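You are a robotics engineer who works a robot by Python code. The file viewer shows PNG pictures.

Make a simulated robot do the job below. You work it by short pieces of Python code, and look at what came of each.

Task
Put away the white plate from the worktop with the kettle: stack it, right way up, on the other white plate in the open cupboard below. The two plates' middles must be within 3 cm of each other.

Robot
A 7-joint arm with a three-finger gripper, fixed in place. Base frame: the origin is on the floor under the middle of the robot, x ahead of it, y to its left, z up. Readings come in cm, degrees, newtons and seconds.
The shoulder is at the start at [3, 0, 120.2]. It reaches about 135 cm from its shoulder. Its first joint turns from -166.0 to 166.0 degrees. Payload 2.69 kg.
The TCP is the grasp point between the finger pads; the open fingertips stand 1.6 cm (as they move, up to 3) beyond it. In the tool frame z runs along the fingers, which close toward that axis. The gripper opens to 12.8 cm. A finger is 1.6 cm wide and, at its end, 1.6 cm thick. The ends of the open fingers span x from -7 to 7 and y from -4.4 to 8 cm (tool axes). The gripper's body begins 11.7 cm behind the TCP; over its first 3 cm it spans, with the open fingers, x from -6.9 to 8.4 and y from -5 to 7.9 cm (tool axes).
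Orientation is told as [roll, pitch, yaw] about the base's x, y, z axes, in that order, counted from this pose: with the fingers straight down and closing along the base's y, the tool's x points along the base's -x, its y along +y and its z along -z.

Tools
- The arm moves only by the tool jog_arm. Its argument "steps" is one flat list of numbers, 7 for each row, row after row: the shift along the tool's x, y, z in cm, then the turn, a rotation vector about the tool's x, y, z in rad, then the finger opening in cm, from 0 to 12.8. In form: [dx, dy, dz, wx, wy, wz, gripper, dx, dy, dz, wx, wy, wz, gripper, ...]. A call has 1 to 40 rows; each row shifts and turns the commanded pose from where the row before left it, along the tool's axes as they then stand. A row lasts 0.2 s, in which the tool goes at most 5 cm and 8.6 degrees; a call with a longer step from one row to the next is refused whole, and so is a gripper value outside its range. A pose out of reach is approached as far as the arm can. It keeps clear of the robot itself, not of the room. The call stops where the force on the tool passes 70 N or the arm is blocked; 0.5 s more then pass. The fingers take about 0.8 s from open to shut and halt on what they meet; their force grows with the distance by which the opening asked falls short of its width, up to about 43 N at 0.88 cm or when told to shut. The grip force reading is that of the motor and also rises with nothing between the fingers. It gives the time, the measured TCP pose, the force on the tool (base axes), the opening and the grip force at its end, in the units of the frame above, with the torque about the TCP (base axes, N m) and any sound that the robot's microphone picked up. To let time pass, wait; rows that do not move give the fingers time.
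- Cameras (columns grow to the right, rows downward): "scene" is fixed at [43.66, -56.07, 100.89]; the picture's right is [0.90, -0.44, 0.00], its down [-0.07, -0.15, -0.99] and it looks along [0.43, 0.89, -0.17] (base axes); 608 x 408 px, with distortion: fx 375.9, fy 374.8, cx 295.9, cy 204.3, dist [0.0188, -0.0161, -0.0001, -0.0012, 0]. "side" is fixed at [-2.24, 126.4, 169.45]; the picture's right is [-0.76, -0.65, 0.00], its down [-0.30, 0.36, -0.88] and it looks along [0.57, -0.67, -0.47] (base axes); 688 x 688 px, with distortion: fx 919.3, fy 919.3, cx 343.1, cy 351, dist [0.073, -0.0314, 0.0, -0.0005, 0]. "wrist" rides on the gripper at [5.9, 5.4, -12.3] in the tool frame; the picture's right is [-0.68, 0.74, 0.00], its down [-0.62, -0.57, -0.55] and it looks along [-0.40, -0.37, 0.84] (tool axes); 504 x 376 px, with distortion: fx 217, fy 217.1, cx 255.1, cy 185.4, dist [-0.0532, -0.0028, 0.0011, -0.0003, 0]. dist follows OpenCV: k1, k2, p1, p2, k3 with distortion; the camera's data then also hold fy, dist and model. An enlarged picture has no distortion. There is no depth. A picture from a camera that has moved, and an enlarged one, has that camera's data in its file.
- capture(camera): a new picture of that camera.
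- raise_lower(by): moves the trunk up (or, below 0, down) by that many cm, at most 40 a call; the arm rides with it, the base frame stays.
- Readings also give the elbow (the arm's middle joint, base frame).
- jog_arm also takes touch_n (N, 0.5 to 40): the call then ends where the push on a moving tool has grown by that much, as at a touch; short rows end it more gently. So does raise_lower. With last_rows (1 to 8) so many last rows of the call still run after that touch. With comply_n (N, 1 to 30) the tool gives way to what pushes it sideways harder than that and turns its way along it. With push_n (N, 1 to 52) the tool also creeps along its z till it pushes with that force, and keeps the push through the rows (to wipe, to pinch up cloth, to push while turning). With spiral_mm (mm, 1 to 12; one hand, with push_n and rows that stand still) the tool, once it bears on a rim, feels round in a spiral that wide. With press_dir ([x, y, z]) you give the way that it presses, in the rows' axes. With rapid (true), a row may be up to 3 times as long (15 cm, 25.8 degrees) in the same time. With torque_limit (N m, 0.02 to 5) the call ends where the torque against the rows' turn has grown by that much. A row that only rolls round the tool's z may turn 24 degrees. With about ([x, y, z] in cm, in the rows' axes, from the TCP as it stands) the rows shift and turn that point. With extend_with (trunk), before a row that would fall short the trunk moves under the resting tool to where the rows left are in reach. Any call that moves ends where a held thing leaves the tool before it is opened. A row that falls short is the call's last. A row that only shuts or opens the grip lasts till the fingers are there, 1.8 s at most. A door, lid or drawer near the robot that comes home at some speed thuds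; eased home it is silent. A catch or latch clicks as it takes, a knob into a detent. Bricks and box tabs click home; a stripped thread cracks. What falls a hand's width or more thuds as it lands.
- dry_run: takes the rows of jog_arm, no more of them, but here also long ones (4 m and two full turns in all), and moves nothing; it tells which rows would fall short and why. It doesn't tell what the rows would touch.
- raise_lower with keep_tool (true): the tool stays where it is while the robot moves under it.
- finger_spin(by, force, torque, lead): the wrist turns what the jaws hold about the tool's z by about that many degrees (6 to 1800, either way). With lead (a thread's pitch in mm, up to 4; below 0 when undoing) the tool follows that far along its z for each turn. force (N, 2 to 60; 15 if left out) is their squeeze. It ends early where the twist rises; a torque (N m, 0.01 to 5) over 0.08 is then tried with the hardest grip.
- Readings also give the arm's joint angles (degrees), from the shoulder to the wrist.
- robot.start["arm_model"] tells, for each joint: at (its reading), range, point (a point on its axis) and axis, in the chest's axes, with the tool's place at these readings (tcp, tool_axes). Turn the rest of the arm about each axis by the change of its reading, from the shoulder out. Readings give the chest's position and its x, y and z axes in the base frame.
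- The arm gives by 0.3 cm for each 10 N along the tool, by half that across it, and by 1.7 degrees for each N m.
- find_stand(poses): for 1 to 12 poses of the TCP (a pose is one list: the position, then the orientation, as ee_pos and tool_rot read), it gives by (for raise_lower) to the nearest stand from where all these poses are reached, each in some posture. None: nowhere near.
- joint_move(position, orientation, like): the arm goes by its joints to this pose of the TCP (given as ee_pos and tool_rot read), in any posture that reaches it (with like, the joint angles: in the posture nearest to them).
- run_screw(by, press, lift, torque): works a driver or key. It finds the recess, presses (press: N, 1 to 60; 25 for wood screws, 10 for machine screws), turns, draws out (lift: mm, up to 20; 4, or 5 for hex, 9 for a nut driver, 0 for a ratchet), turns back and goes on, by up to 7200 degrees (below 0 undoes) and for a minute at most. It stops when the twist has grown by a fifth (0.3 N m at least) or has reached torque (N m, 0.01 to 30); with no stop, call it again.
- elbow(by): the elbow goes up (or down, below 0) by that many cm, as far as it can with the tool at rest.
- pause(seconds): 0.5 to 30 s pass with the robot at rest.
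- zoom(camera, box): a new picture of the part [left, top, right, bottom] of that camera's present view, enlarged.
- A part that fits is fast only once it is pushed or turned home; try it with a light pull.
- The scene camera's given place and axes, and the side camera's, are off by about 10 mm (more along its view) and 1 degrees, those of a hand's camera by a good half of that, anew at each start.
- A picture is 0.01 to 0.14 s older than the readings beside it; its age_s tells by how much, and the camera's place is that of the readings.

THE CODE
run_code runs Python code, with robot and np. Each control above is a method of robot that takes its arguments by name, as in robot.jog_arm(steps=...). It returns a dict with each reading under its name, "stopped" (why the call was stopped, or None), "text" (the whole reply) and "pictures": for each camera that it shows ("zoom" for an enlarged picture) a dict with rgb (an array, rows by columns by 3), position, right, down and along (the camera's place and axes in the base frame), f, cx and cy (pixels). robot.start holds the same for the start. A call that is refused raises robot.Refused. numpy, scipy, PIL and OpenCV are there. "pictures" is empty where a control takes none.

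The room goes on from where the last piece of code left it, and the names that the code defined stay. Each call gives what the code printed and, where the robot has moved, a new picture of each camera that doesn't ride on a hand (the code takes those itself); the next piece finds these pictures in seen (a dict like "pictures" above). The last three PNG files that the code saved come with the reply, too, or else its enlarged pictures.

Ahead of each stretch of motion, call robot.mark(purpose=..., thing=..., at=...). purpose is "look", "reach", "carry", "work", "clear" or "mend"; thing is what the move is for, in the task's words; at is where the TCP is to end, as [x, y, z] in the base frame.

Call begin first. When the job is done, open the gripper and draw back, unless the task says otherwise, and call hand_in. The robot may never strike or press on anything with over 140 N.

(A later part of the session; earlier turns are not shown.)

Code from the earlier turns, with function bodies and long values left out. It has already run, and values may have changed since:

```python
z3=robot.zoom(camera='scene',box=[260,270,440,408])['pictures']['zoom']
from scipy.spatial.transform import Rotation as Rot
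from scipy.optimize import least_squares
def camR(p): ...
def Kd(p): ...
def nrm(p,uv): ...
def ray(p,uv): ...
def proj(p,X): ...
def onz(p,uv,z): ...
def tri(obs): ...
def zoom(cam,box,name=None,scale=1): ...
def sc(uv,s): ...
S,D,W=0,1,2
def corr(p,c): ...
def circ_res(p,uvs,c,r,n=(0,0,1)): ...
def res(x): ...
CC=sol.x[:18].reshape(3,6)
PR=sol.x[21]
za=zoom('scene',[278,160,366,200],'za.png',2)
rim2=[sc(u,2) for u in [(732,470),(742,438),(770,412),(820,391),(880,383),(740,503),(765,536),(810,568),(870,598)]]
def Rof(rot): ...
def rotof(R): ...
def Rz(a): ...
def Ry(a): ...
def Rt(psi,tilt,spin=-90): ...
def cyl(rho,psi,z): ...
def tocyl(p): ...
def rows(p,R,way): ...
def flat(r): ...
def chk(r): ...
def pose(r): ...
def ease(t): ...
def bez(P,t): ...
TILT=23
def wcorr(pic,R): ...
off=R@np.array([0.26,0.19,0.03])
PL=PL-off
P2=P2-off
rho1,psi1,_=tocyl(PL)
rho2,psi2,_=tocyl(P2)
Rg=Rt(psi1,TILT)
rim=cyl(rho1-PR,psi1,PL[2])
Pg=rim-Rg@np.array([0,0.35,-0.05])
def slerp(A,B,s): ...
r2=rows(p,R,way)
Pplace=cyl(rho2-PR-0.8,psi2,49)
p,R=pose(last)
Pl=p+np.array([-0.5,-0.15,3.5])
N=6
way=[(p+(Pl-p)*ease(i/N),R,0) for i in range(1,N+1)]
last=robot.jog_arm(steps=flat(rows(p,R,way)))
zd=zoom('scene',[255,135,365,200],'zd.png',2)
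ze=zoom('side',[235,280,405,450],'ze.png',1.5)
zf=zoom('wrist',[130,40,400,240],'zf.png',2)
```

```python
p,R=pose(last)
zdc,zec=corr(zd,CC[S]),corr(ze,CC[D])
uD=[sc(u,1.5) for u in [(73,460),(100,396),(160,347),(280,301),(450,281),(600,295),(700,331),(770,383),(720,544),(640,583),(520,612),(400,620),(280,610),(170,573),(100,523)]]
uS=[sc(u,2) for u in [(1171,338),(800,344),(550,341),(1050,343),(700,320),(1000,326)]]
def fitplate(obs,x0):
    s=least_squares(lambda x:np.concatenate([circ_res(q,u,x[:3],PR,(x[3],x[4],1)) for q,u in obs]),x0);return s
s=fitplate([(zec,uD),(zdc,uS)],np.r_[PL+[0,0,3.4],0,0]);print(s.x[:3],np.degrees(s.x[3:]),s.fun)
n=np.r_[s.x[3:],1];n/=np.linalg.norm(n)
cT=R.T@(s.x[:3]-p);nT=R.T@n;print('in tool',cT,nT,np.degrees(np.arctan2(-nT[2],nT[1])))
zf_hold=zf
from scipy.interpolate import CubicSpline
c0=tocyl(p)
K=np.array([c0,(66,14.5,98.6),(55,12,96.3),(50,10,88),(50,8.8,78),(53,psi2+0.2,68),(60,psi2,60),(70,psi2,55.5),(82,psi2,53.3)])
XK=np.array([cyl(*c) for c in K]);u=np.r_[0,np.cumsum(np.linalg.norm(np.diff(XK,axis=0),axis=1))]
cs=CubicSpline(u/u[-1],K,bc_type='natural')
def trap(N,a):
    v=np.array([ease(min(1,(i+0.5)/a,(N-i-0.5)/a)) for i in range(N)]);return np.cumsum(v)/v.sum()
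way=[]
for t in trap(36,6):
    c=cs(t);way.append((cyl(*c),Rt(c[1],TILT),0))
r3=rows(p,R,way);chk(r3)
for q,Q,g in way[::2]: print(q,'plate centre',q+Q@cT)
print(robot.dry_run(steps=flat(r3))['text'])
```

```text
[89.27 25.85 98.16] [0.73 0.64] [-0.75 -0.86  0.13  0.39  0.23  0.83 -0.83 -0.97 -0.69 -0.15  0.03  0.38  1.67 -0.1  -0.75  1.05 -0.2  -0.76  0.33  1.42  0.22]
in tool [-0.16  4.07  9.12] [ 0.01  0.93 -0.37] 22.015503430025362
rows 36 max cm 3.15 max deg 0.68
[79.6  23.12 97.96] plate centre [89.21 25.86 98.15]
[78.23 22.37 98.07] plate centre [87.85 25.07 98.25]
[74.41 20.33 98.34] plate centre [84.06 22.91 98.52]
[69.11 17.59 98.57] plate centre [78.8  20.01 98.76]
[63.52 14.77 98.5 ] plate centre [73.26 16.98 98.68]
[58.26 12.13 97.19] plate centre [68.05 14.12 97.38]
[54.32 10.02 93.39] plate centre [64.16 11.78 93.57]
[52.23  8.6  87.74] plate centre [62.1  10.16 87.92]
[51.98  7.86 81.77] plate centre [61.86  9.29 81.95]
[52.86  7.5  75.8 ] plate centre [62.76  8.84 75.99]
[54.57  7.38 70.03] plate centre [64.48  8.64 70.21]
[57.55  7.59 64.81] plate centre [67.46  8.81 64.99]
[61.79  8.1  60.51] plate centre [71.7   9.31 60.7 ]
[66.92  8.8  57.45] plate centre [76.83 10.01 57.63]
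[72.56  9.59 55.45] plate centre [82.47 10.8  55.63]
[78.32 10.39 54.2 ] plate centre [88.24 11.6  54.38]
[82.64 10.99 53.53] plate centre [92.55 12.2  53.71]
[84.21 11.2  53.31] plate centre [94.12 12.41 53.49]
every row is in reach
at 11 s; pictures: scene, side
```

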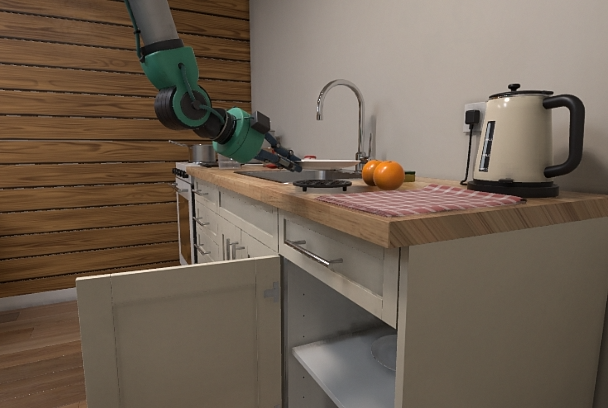

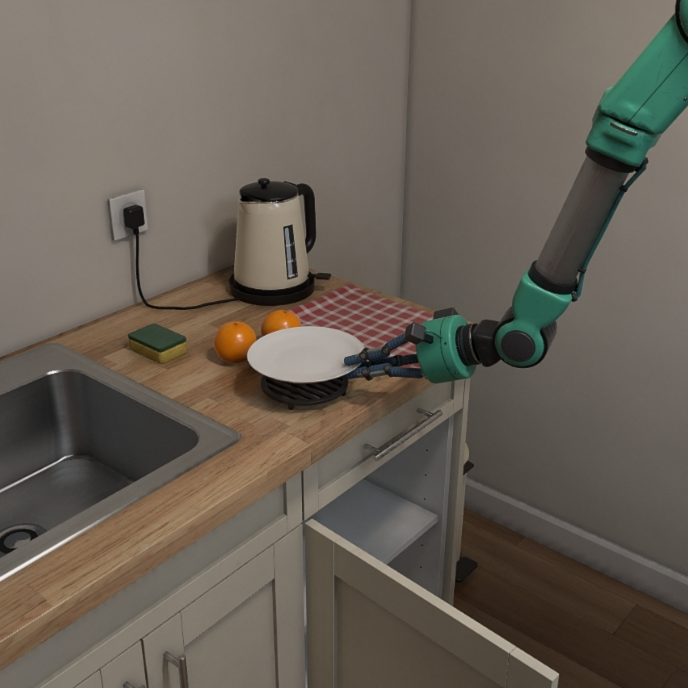

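```python
robot.mark(purpose='carry',thing='white plate',at=[float(v) for v in Pplace])
last=robot.jog_arm(steps=flat(r3));print(last['text'])
zd=zoom('scene',[280,290,440,400],'zd.png',2)
ze=zoom('side',[290,420,490,620],'ze.png',1.5)
zf=zoom('wrist',[130,40,400,240],'zf.png',2)
```

```text
t: 19.2
ee_pos: [84.3, 11.21, 53.49]
tool_rot: [67.1, -0.1, -82.0]
ft_force: [0.2, 0.8, -2.9]
ft_torque: [-0.03, 0.32, 0.0]
opening: 1.04
finger_force: 42.6
joint angles: [-7.8, 64.5, 53.1, 57.3, -0.2, -62.0, 89.9]
elbow: [49.65, 6.15, 114.66]
joints allow a turn about the tool's z of: [80.0, -260.0]
trunk travel left (down, up): [-14.9, 20.1]
chest position: [-0.04, 0.0, 119.44]
chest axes: [[1.0, 0.0, -0.0003], [0.0, 1.0, -0.0001], [0.0003, 0.0001, 1.0]]
at 19 s; pictures: scene, side, zd.png, ze.png, zf.png
```

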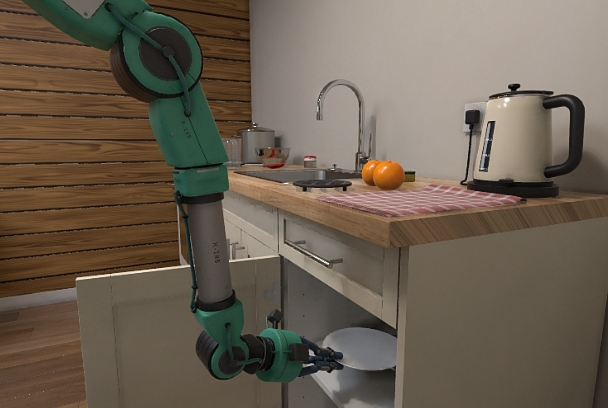

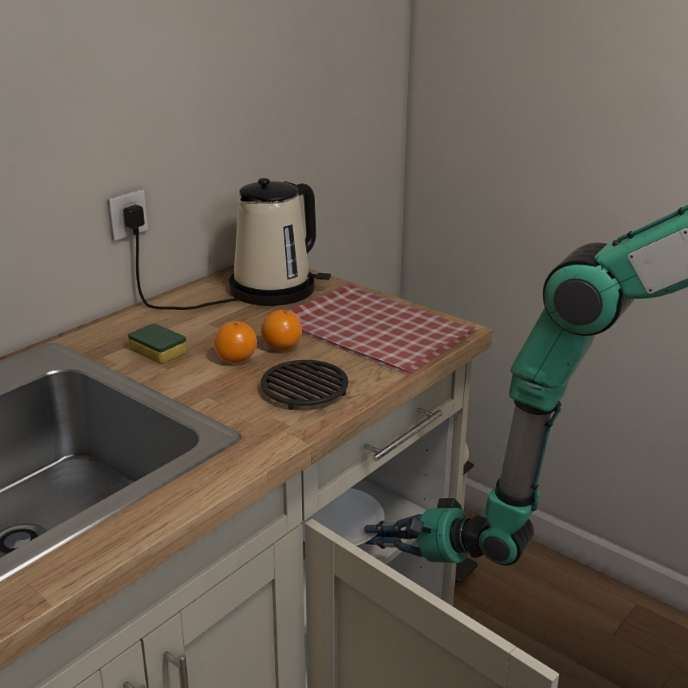

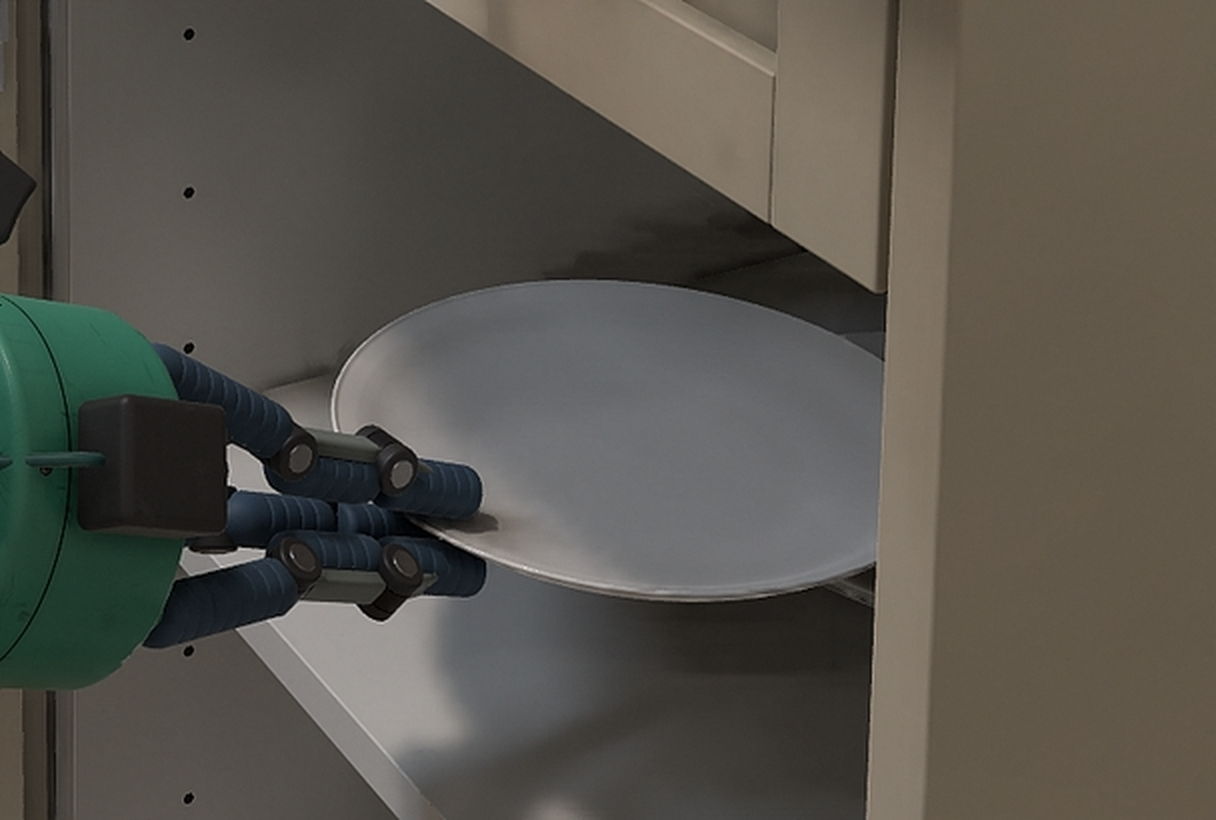

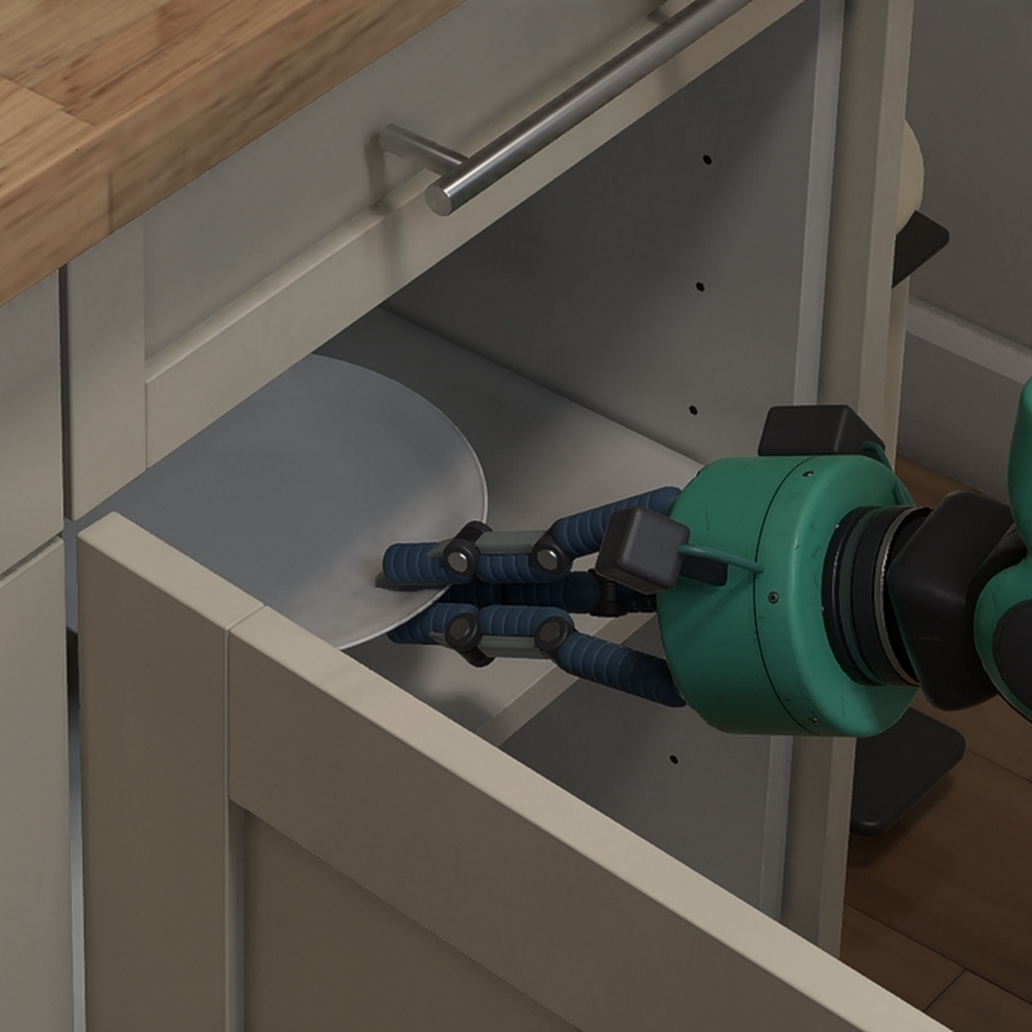

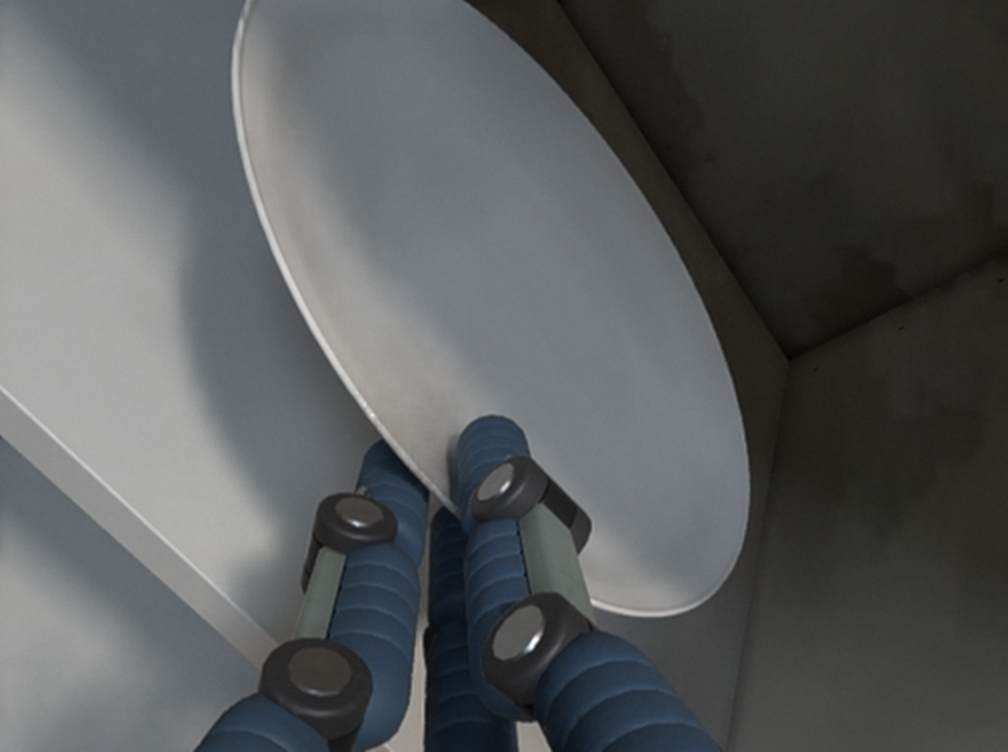

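```python
p,R=pose(last)
zdc,zec=corr(zd,CC[S]),corr(ze,CC[D])
uS=[sc(u,2) for u in [(331,407),(345,365),(390,323),(470,291),(590,280),(700,290),(800,319),(870,353),(860,571),(790,592),(700,600),(600,593),(520,573),(450,543)]]
uD=[sc(u,1.5) for u in [(330,357),(400,384),(455,428),(482,472),(487,505),(430,604),(390,630),(350,646)]]
s=fitplate([(zec,uD),(zdc,uS)],np.r_[p+R@cT,0,0]);print(s.x[:3],np.degrees(s.x[3:]),s.fun)
print('pred',p+R@cT,np.degrees(R@nT),'diff',s.x[:3]-(p+R@cT))
off2=s.x[:3]-(p+R@cT)
X,e=tri([(zdc,sc((476,492),2)),(zec,sc((387,565),1.5))]);print('top tip',R.T@(X-p),e, X-(p+R@[0,1.32,2.7]))
# plate profile from silhouette in za
zac=corr(za,CC[S]);v=PL-zac['position'];v[2]=0;v/=np.linalg.norm(v)
for uv in [(66,331),(75,343),(100,362),(125,378),(150,393),(175,403),(200,410),(250,421),(1160,335),(1130,364),(1100,383),(1070,398),(1030,410),(980,422)]:
    d=ray(zac,sc(uv,2))[0];t=(PL-zac['position'])@v/(d@v);X=zac['position']+t*d-PL;print(uv,np.hypot(*X[:2]).round(2),X[2].round(2))
```

```text
[94.18 12.65 53.83] [0.67 0.6 ] [ 1.12  0.46 -0.74 -0.18 -0.2  -0.27  0.3  -0.04 -0.17 -0.12  0.32  0.73 -0.23 -0.02 -0.63 -0.54 -0.88  0.12  0.45  1.04  0.36 -0.84]
pred [94.21 12.44 53.69] [ 0.76  0.92 57.28] diff [-0.03  0.21  0.14]
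top tip [0.02 1.34 2.77] [np.float64(0.08084271641210643), np.float64(0.08084271641211269)] [ 0.06  0.03 -0.01]
(66, 331) 9.83 -0.16
(75, 343) 9.66 -0.38
(100, 362) 9.21 -0.73
(125, 378) 8.75 -1.02
(150, 393) 8.29 -1.29
(175, 403) 7.83 -1.47
(200, 410) 7.37 -1.6
(250, 421) 6.46 -1.8
(1160, 335) 10.01 -0.2
(1130, 364) 9.48 -0.73
(1100, 383) 8.95 -1.07
(1070, 398) 8.42 -1.34
(1030, 410) 7.71 -1.56
(980, 422) 6.81 -1.78
at 19 s; pictures: none, as the robot has not moved
```

```python
P2c=P2-np.array([0,0.15,0.05]);rho2,psi2,_=tocyl(P2c);print(P2c)
ru=[0,5.3,5.7,6.6,7.4,7.8,8.35,8.85,9.35,9.75,9.92];zu=[-2.12,-2.12,-1.95,-1.8,-1.62,-1.5,-1.3,-1.04,-0.73,-0.38,-0.18]
rt=[0,4.5,5.7,6.6,7.4,8.3,8.8,9.25,9.65,9.8,9.92];zt=[-1.7,-1.68,-1.58,-1.43,-1.25,-0.93,-0.67,-0.38,-0.05,0,-0.1]
rr,tt=np.meshgrid(np.linspace(4,9.92,50),np.linspace(0,2*np.pi,180,endpoint=False))
under=np.c_[(rr*np.cos(tt)).ravel(),(rr*np.sin(tt)).ravel(),np.interp(rr.ravel(),ru,zu)]
a=np.cross(nT,[1,0,0]);a/=np.linalg.norm(a);b=np.cross(nT,a)
underT=cT+under@np.stack([a,b,nT])
def fingers(g):
    r=g/2+0.8;tip=np.interp(g,[1,3.4,6,12.8],[2.75,3,3,1.6]);out=[]
    for sx in(1,-1):
        for z,rad in [(tip,0.55),(tip-0.1,0.72),(tip-0.25,0.8)]+[(zz,0.8) for zz in np.arange(tip-0.4,-1,-0.15)]:
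            th=np.linspace(0,2*np.pi,36);out.append(np.c_[sx*0.866*r+rad*np.cos(th),-0.5*r+rad*np.sin(th),np.full(36,z)])
    return np.vstack(out)
def gap(X):
    r=np.hypot(*(X[:,:2]-P2c[:2]).T);h=np.where(r<9.95,P2c[2]+np.interp(r,rt,zt),45.0);g=X[:,2]-h;i=g.argmin();return g[i],r[i]
def tcp_for(d,tilt,z):
    Q=Rt(psi2,tilt);c=cyl(rho2-d,psi2,0);q=c-Q@cT;q[2]=z;return q,Q
for d in (0,0.4,0.8):
    for tilt in (28,30,31,32):
        q,Q=tcp_for(d,tilt,50)
        g1,r1_=gap(q+underT@Q.T);F=q+fingers(1.04)@Q.T;g2,r2_=gap(F)
        print(d,tilt,q,'z plate touch %.2f (r %.1f)  z finger touch %.2f (r %.1f)  z finger at rim level %.2f'%(50-g1,r1_,50-g2,r2_,50-(F[:,2].min()-P2c[2])))
```

```text
[110.4   14.68  46.84]
0 28 [100.5   13.49  50.  ] z plate touch 48.87 (r 9.6)  z finger touch 48.64 (r 9.6)  z finger at rim level 49.30
0 30 [100.53  13.49  50.  ] z plate touch 49.51 (r 9.7)  z finger touch 48.69 (r 9.6)  z finger at rim level 49.36
0 31 [100.55  13.5   50.  ] z plate touch 49.83 (r 9.6)  z finger touch 48.71 (r 9.7)  z finger at rim level 49.39
0 32 [100.58  13.5   50.  ] z plate touch 50.14 (r 9.6)  z finger touch 48.72 (r 9.7)  z finger at rim level 49.41
0.4 28 [100.11  13.43  50.  ] z plate touch 48.58 (r 7.8)  z finger touch 48.86 (r 9.6)  z finger at rim level 49.30
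0.4 30 [100.14  13.44  50.  ] z plate touch 49.20 (r 8.7)  z finger touch 48.92 (r 9.6)  z finger at rim level 49.36
0.4 31 [100.16  13.44  50.  ] z plate touch 49.52 (r 8.7)  z finger touch 48.94 (r 9.7)  z finger at rim level 49.39
0.4 32 [100.18  13.44  50.  ] z plate touch 49.83 (r 9.1)  z finger touch 48.96 (r 9.7)  z finger at rim level 49.41
0.8 28 [99.71 13.38 50.  ] z plate touch 48.50 (r 4.3)  z finger touch 49.07 (r 9.6)  z finger at rim level 49.30
0.8 30 [99.74 13.38 50.  ] z plate touch 49.05 (r 7.3)  z finger touch 49.15 (r 9.7)  z finger at rim level 49.36
0.8 31 [99.76 13.39 50.  ] z plate touch 49.35 (r 7.2)  z finger touch 49.18 (r 9.7)  z finger at rim level 49.39
0.8 32 [99.78 13.39 50.  ] z plate touch 49.65 (r 7.2)  z finger touch 49.20 (r 9.7)  z finger at rim level 49.41
at 19 s; pictures: none, as the robot has not moved
```

```python
Ph,Rh=tcp_for(0.3,31,50.7)
c0=tocyl(p);c1=tocyl(Ph)
way=[]
for t in trap(14,5):
    c=bez([c0,(c1[0]-3,psi2,52.8),c1],t**1.15)
    way.append((cyl(*c),Rt(c[1],23+8*t**1.5),0))
r4=rows(p,R,way);chk(r4)
gs=[min(gap(q+underT@Q.T)[0],gap(q+fingers(1.04)@Q.T)[0]) for q,Q,g in way];print(np.array(gs))
t=robot.dry_run(steps=flat(r4))['text'];print(t)
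if min(gs)>0.9 and 'every row' in t:
    robot.mark(purpose='carry',thing='white plate',at=[float(Ph[0]),float(Ph[1]),49.5])
    last=robot.jog_arm(steps=flat(r4));print(last['text'])
    zd=zoom('scene',[330,315,430,383],'zd.png',2)
    ze=zoom('side',[290,410,490,610],'ze.png',1.5)
    zf=zoom('wrist',[130,40,400,240],'zf.png',2)
```

```text
rows 14 max cm 2.25 max deg 1.14
[4.91 4.83 4.49 4.27 3.98 3.68 3.39 3.18 3.18 2.35 1.86 1.46 1.16 1.11]
every row is in reach
t: 22.3
ee_pos: [100.07, 13.15, 50.67]
tool_rot: [59.3, 0.0, -82.4]
ft_force: [0.2, 0.1, -3.7]
ft_torque: [-0.02, 0.31, 0.05]
opening: 1.04
finger_force: 42.6
joint angles: [-7.8, 77.2, 37.4, 42.6, 0.3, -36.4, 89.9]
elbow: [52.66, 6.69, 110.09]
joints allow a turn about the tool's z of: [80.0, -260.0]
trunk travel left (down, up): [-14.3, 20.7]
chest position: [-0.04, 0.0, 119.44]
chest axes: [[1.0, 0.0, -0.0002], [0.0, 1.0, -0.0001], [0.0002, 0.0001, 1.0]]
at 22 s; pictures: scene, side, zd.png, ze.png, zf.png
```

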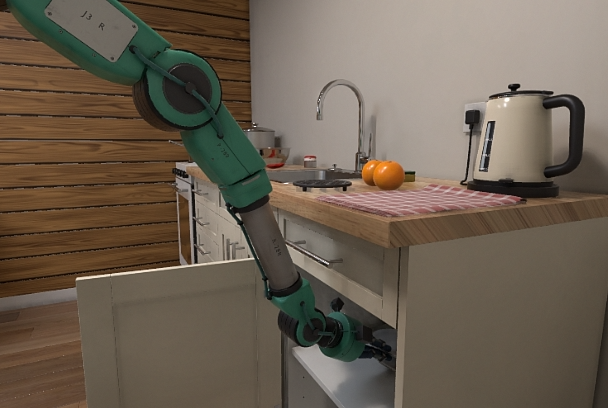

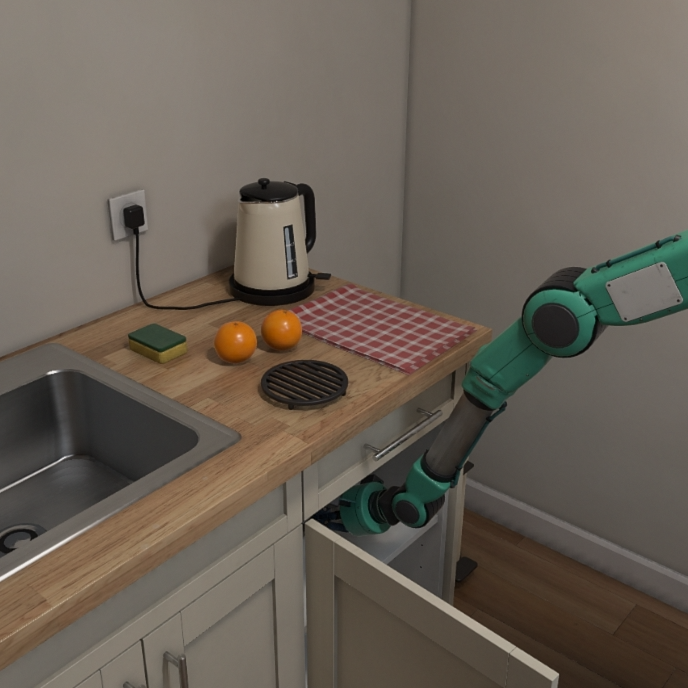

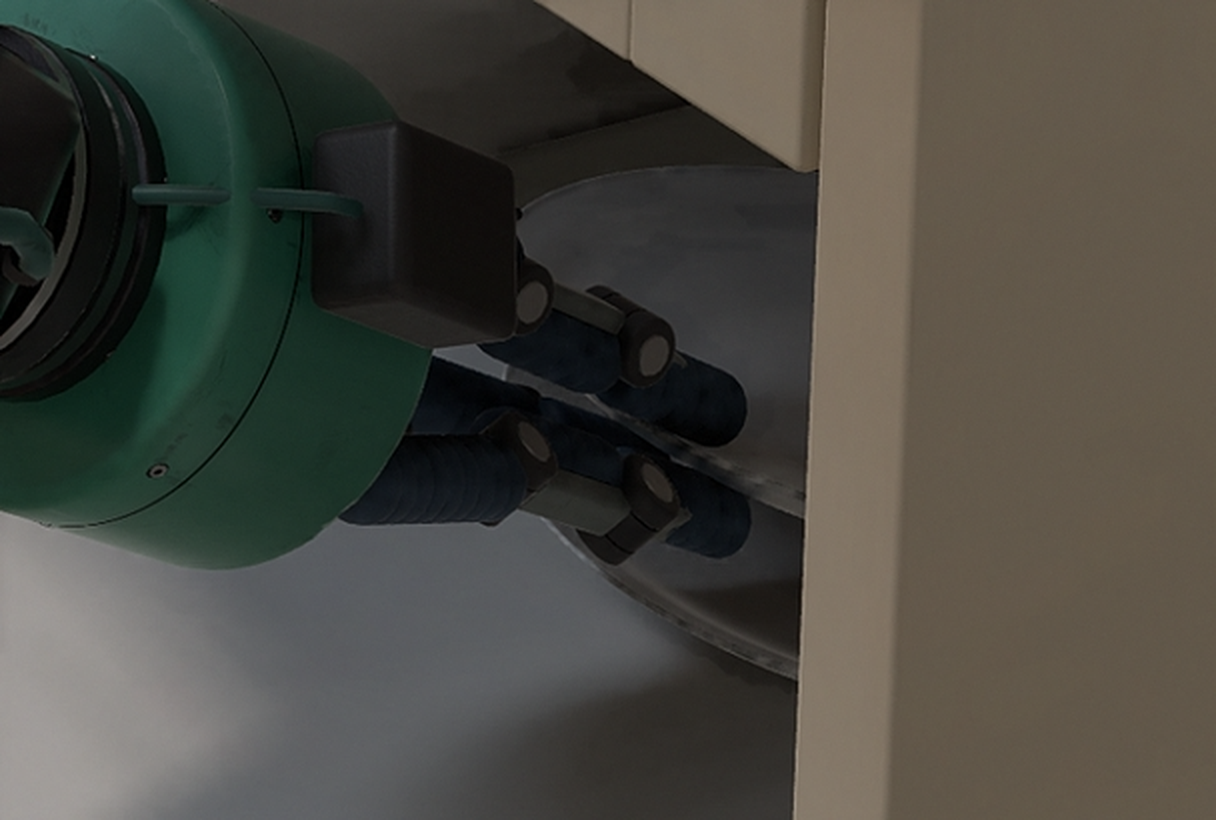

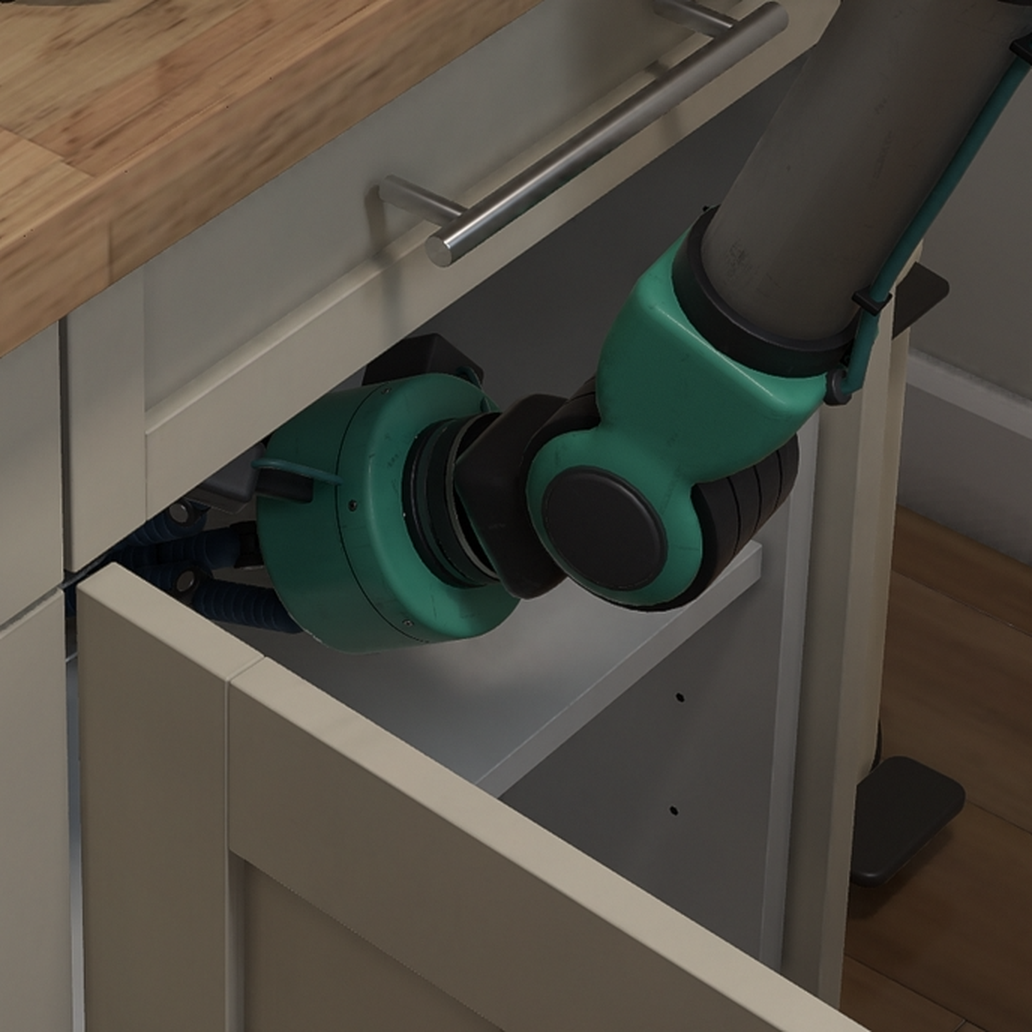

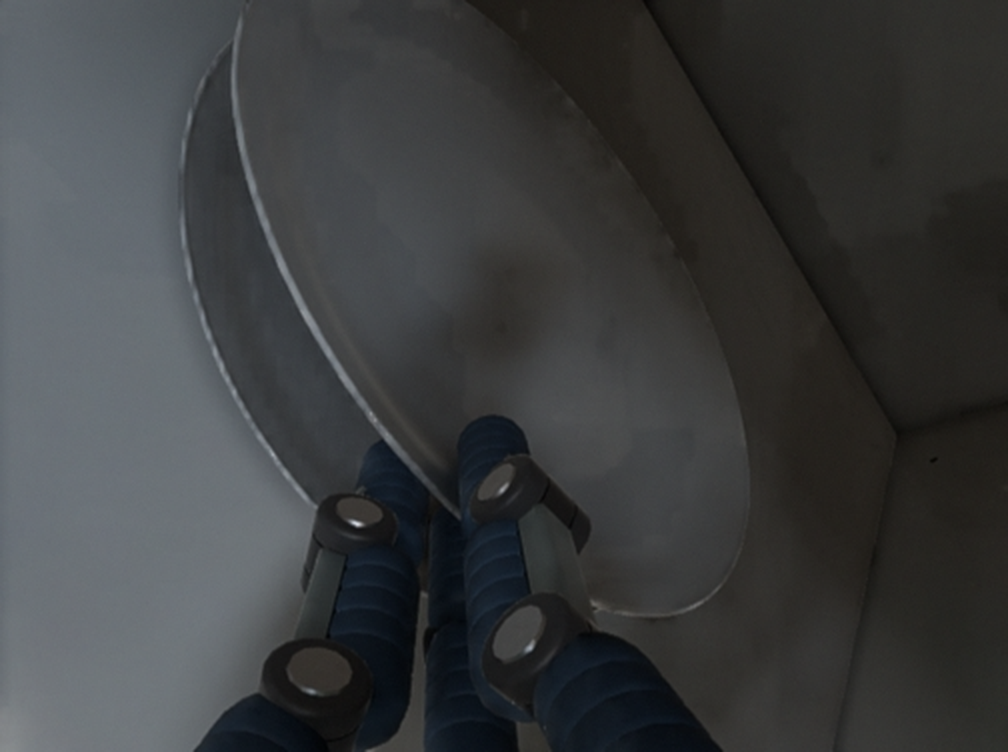

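```python
p,R=pose(last)
uH=[sc(u,2) for u in [(245,2),(232,70),(240,150),(265,235),(305,325),(350,395),(400,462),(445,506),(610,610),(660,616),(710,598),(742,545),(750,480),(738,390),(705,300),(660,215),(600,130),(540,65),(470,4)]]
uL=[sc(u,2) for u in [(226,43),(200,80),(184,130),(180,200),(187,270),(206,335),(235,395),(270,455),(308,502)]]
q0=wcorr(zf,R)
def rw(c):
    q=corr(q0,c)
    return np.r_[c[:3]/0.25,c[3:]/0.005,circ_res(q,uH,p+R@cT,PR,R@nT)/1.0]
s=least_squares(rw,np.zeros(6));print(s.x[:3],np.degrees(s.x[3:]),s.fun)
q=corr(q0,s.x);WC2=np.r_[R.T@s.x[:3],R.T@s.x[3:]]
def wcam(pic,R): return corr(wcorr(pic,R),np.r_[R@WC2[:3],R@WC2[3:]])
s=least_squares(lambda x:np.r_[circ_res(q,uL,x,PR),(x[2]-P2c[2])/0.15],P2c);print('lower',s.x,s.fun)
s=least_squares(lambda x:np.r_[circ_res(q,uL,x,PR),circ_res(corr(z3,CC[S]),rim2,x,PR)],P2c);print('lower, with scene',s.x,s.fun)
print('held',p+R@cT)
```

```text
[-0.28 -0.23  0.21] [ 0.29  0.37 -0.19] [-1.12 -0.92  0.82  1.    1.29 -0.67  0.14 -0.55 -0.48 -0.11  0.95  0.31  1.02 -0.33 -0.9  -0.52  0.13 -0.42 -0.07  1.05  0.71  0.46 -0.   -0.78 -0.23]
lower [110.41  14.49  46.85] [-0.11  0.44  0.03 -0.77  0.25  0.4  -0.51  0.27  0.04  0.09]
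lower, with scene [110.15  14.41  47.18] [-0.61  0.32  0.17 -0.52  0.44  0.43 -0.71 -0.25 -0.83  0.55  0.32  0.04  0.22 -0.14  0.81  0.77 -0.1   0.59]
held [109.93  14.3   49.51]
at 22 s; pictures: none, as the robot has not moved
```

```python
Pd=p+np.array([0.05,0.12,-1.4])
N=12
way=[(p+(Pd-p)*i/N,R,0) for i in range(1,N+1)]
robot.mark(purpose='carry',thing='white plate',at=[float(v) for v in Pd])
last=robot.jog_arm(steps=flat(rows(p,R,way)),touch_n=1.5);print(last['text'])
zd=zoom('scene',[330,315,430,383],'zd.png',2)
zf=zoom('wrist',[130,40,400,240],'zf.png',2)
```

```text
t: 25.3
ee_pos: [100.19, 13.43, 49.55]
tool_rot: [58.9, 0.0, -82.4]
ft_force: [-0.3, 0.8, -2.6]
ft_torque: [-0.03, 0.16, 0.01]
opening: 1.04
finger_force: 42.5
joint angles: [-7.9, 78.9, 36.6, 41.3, 0.5, -35.8, 89.8]
elbow: [52.81, 7.21, 109.01]
joints allow a turn about the tool's z of: [80.0, -260.0]
trunk travel left (down, up): [-14.3, 20.7]
chest position: [-0.04, 0.0, 119.44]
chest axes: [[1.0, 0.0, -0.0003], [0.0, 1.0, -0.0001], [0.0003, 0.0001, 1.0]]
stopped in row 12: the force on the tool changed by as much as was asked; the commanded pose now lies on the row's line, as far along as the tool got
at 25 s; pictures: scene, side, zd.png, zf.png
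```

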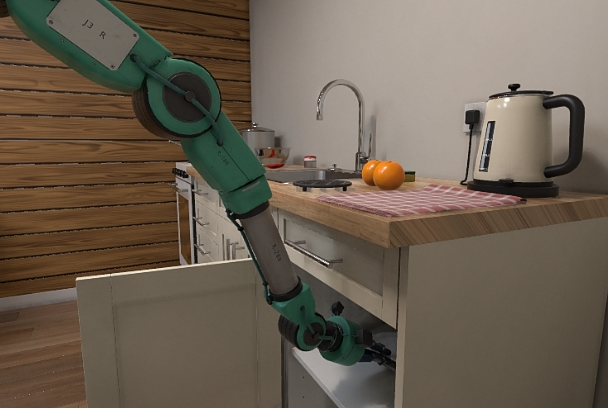

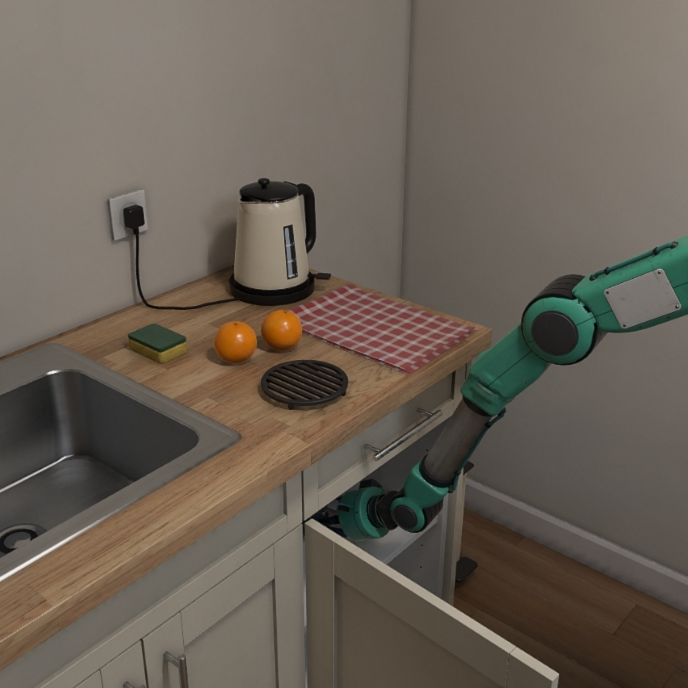

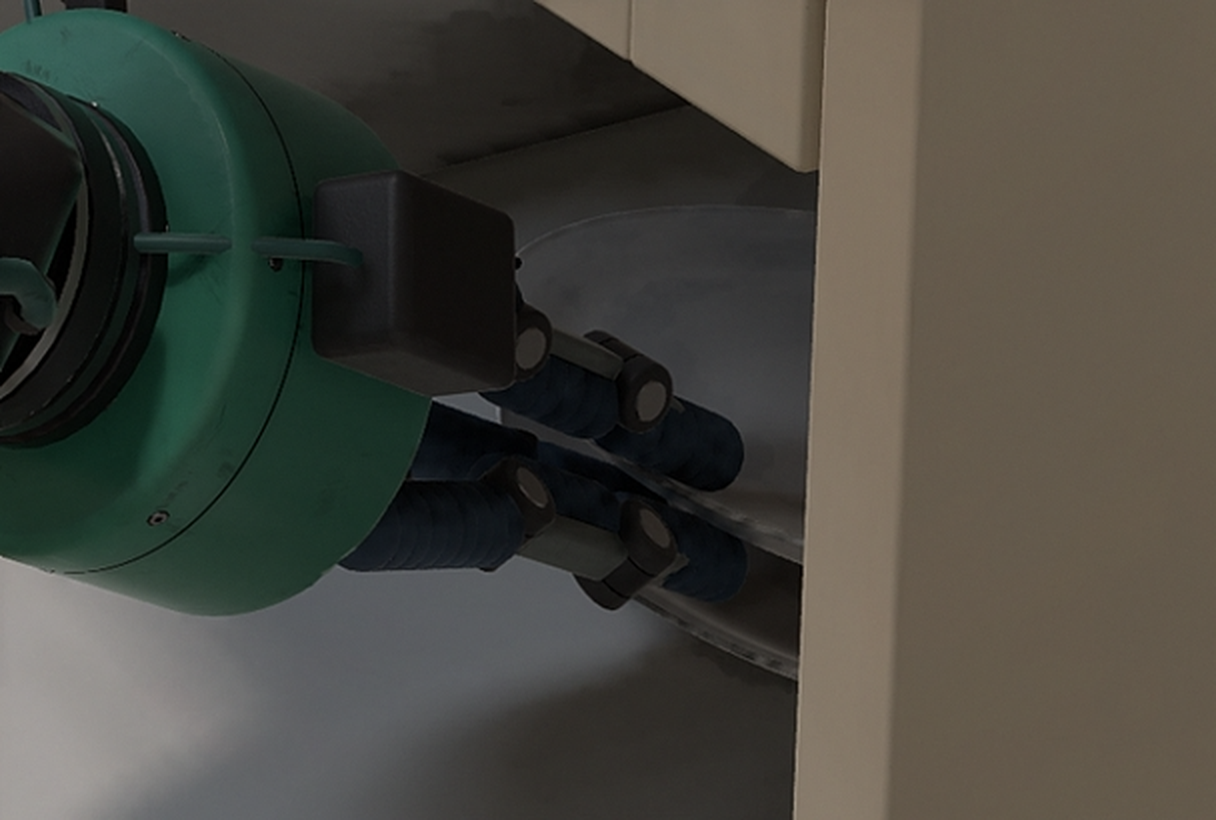

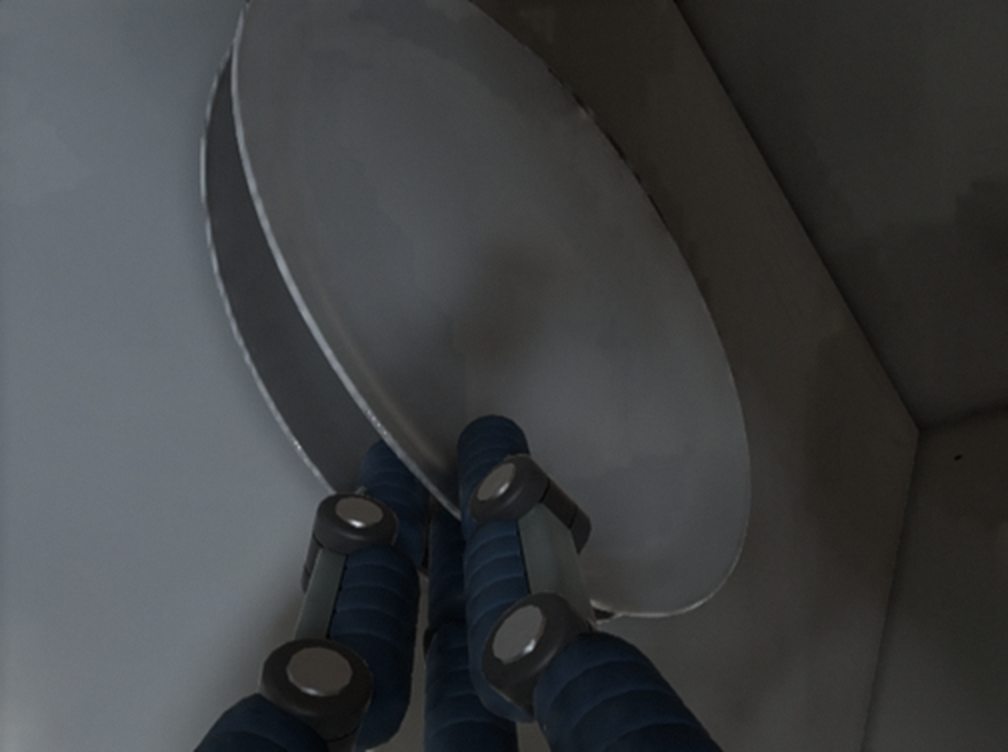

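```python
p,R=pose(last)
P2c=np.array([110.35,14.5,46.88])
ur=np.array([np.cos(np.radians(7.7)),np.sin(np.radians(7.7)),0])
def nearside(F):
    # tilt of the upper plate, pivoting on its far side, at which it rests on the fingers
    piv=P2c+9*ur+[0,0,0.45]
    for ang in np.arange(0,14,0.1):
        Rr=Rot.from_rotvec(np.cross([0,0,1],ur)*np.radians(ang)).as_matrix()
        L=(F-piv)@Rr+9.2*ur;r=np.hypot(L[:,0],L[:,1]);m=r<9.92
        if not m.any() or (L[m,2]<np.interp(r[m],ru,zu)).all(): return 18.9*np.sin(np.radians(ang))
prof=[(0,0,1.6),(0,0.05,2.2),(0.05,0.15,2.4),(0.25,0.25,2.4),(0.55,0.32,2.4),(0.9,0.36,2.4),(1.25,0.38,2.4),(1.6,0.36,2.4),(1.9,0.25,2.4),(2.2,0.0,2.4),(2.45,-0.35,2.4),(2.65,-0.7,2.4),(2.9,-0.95,2.4),(3.3,-1.0,2.4),(4,-0.8,2.4),(5,-0.4,2.4)]
for s_,dz,g in prof:
    q=p-s_*ur+[0,0,dz];F=q+fingers(g)@R.T
    print(s_,dz,g,'gap %.2f r %.2f'%gap(F),'min r %.2f'%np.hypot(*(F[:,:2]-P2c[:2]).T).min(),'near side up %.2f'%nearside(F))
```

```text
0 0 1.6 gap 0.42 r 9.65 min r 8.00 near side up 2.66
0 0.05 2.2 gap 0.28 r 9.60 min r 8.05 near side up 2.53
0.05 0.15 2.4 gap 0.27 r 9.67 min r 8.12 near side up 2.53
0.25 0.25 2.4 gap 0.25 r 9.62 min r 8.32 near side up 2.50
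0.55 0.32 2.4 gap 0.14 r 9.66 min r 8.62 near side up 2.40
0.9 0.36 2.4 gap 0.12 r 9.81 min r 8.97 near side up 2.21
1.25 0.38 2.4 gap 0.29 r 9.85 min r 9.31 near side up 1.94
1.6 0.36 2.4 gap 0.69 r 9.94 min r 9.66 near side up 1.61
1.9 0.25 2.4 gap 1.88 r 10.79 min r 9.96 near side up 1.19
2.2 0.0 2.4 gap 1.63 r 11.08 min r 10.26 near side up 0.00
2.45 -0.35 2.4 gap 1.28 r 11.33 min r 10.50 near side up 0.00
2.65 -0.7 2.4 gap 0.93 r 11.53 min r 10.70 near side up 0.00
2.9 -0.95 2.4 gap 0.68 r 11.77 min r 10.95 near side up 0.00
3.3 -1.0 2.4 gap 0.63 r 12.17 min r 11.35 near side up 0.00
4 -0.8 2.4 gap 0.83 r 12.86 min r 12.04 near side up 0.00
5 -0.4 2.4 gap 1.23 r 13.85 min r 13.04 near side up 0.00
at 25 s; pictures: none, as the robot has not moved
```

```python
prof=[(0,0,1.6),(0,0.05,2.2),(0.05,0.15,2.4),(0.25,0.25,2.4),(0.55,0.34,2.4),(0.85,0.38,2.4),(1.15,0.37,2.4),(1.4,0.28,2.4),(1.65,0.08,2.4),(1.85,-0.15,2.4),(2.05,-0.4,2.4),(2.3,-0.62,2.4),(2.6,-0.78,2.4),(3.0,-0.8,2.4),(3.5,-0.7,2.4)]
way=[]
for s_,dz,g in prof:
    q=p-s_*ur+[0,0,dz];F=q+fingers(g)@R.T;way.append((q,R,g))
gs=np.array([gap(q+fingers(g)@R.T)[0] for q,_,g in way]);print(gs)
if gs.min()>0.1:
    robot.mark(purpose='clear',thing='white plate',at=[float(v) for v in way[-1][0]])
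    last=robot.jog_arm(steps=flat(rows(p,R,way)));print(last['text'])
    zd=zoom('scene',[330,315,430,383],'zd.png',2)
    zf=zoom('wrist',[130,30,400,230],'zf.png',2)
```

```text
[0.42 0.28 0.27 0.25 0.16 0.14 0.22 0.33 0.5  0.64 1.23 1.01 0.85 0.83 0.93]
t: 29.9
ee_pos: [96.73, 13.0, 48.78]
tool_rot: [58.8, 0.2, -82.4]
ft_force: [0.0, 0.6, 0.0]
ft_torque: [0.01, 0.02, -0.01]
opening: 2.5
finger_force: 0.1
joint angles: [-8.0, 76.6, 39.6, 44.4, 0.6, -39.4, 89.8]
elbow: [52.13, 6.91, 109.89]
joints allow a turn about the tool's z of: [80.0, -260.0]
trunk travel left (down, up): [-14.3, 20.7]
chest position: [-0.05, 0.0, 119.44]
chest axes: [[1.0, 0.0, -0.0001], [0.0, 1.0, -0.0001], [0.0001, 0.0001, 1.0]]
at 30 s; pictures: scene, side, zd.png, zf.png
```

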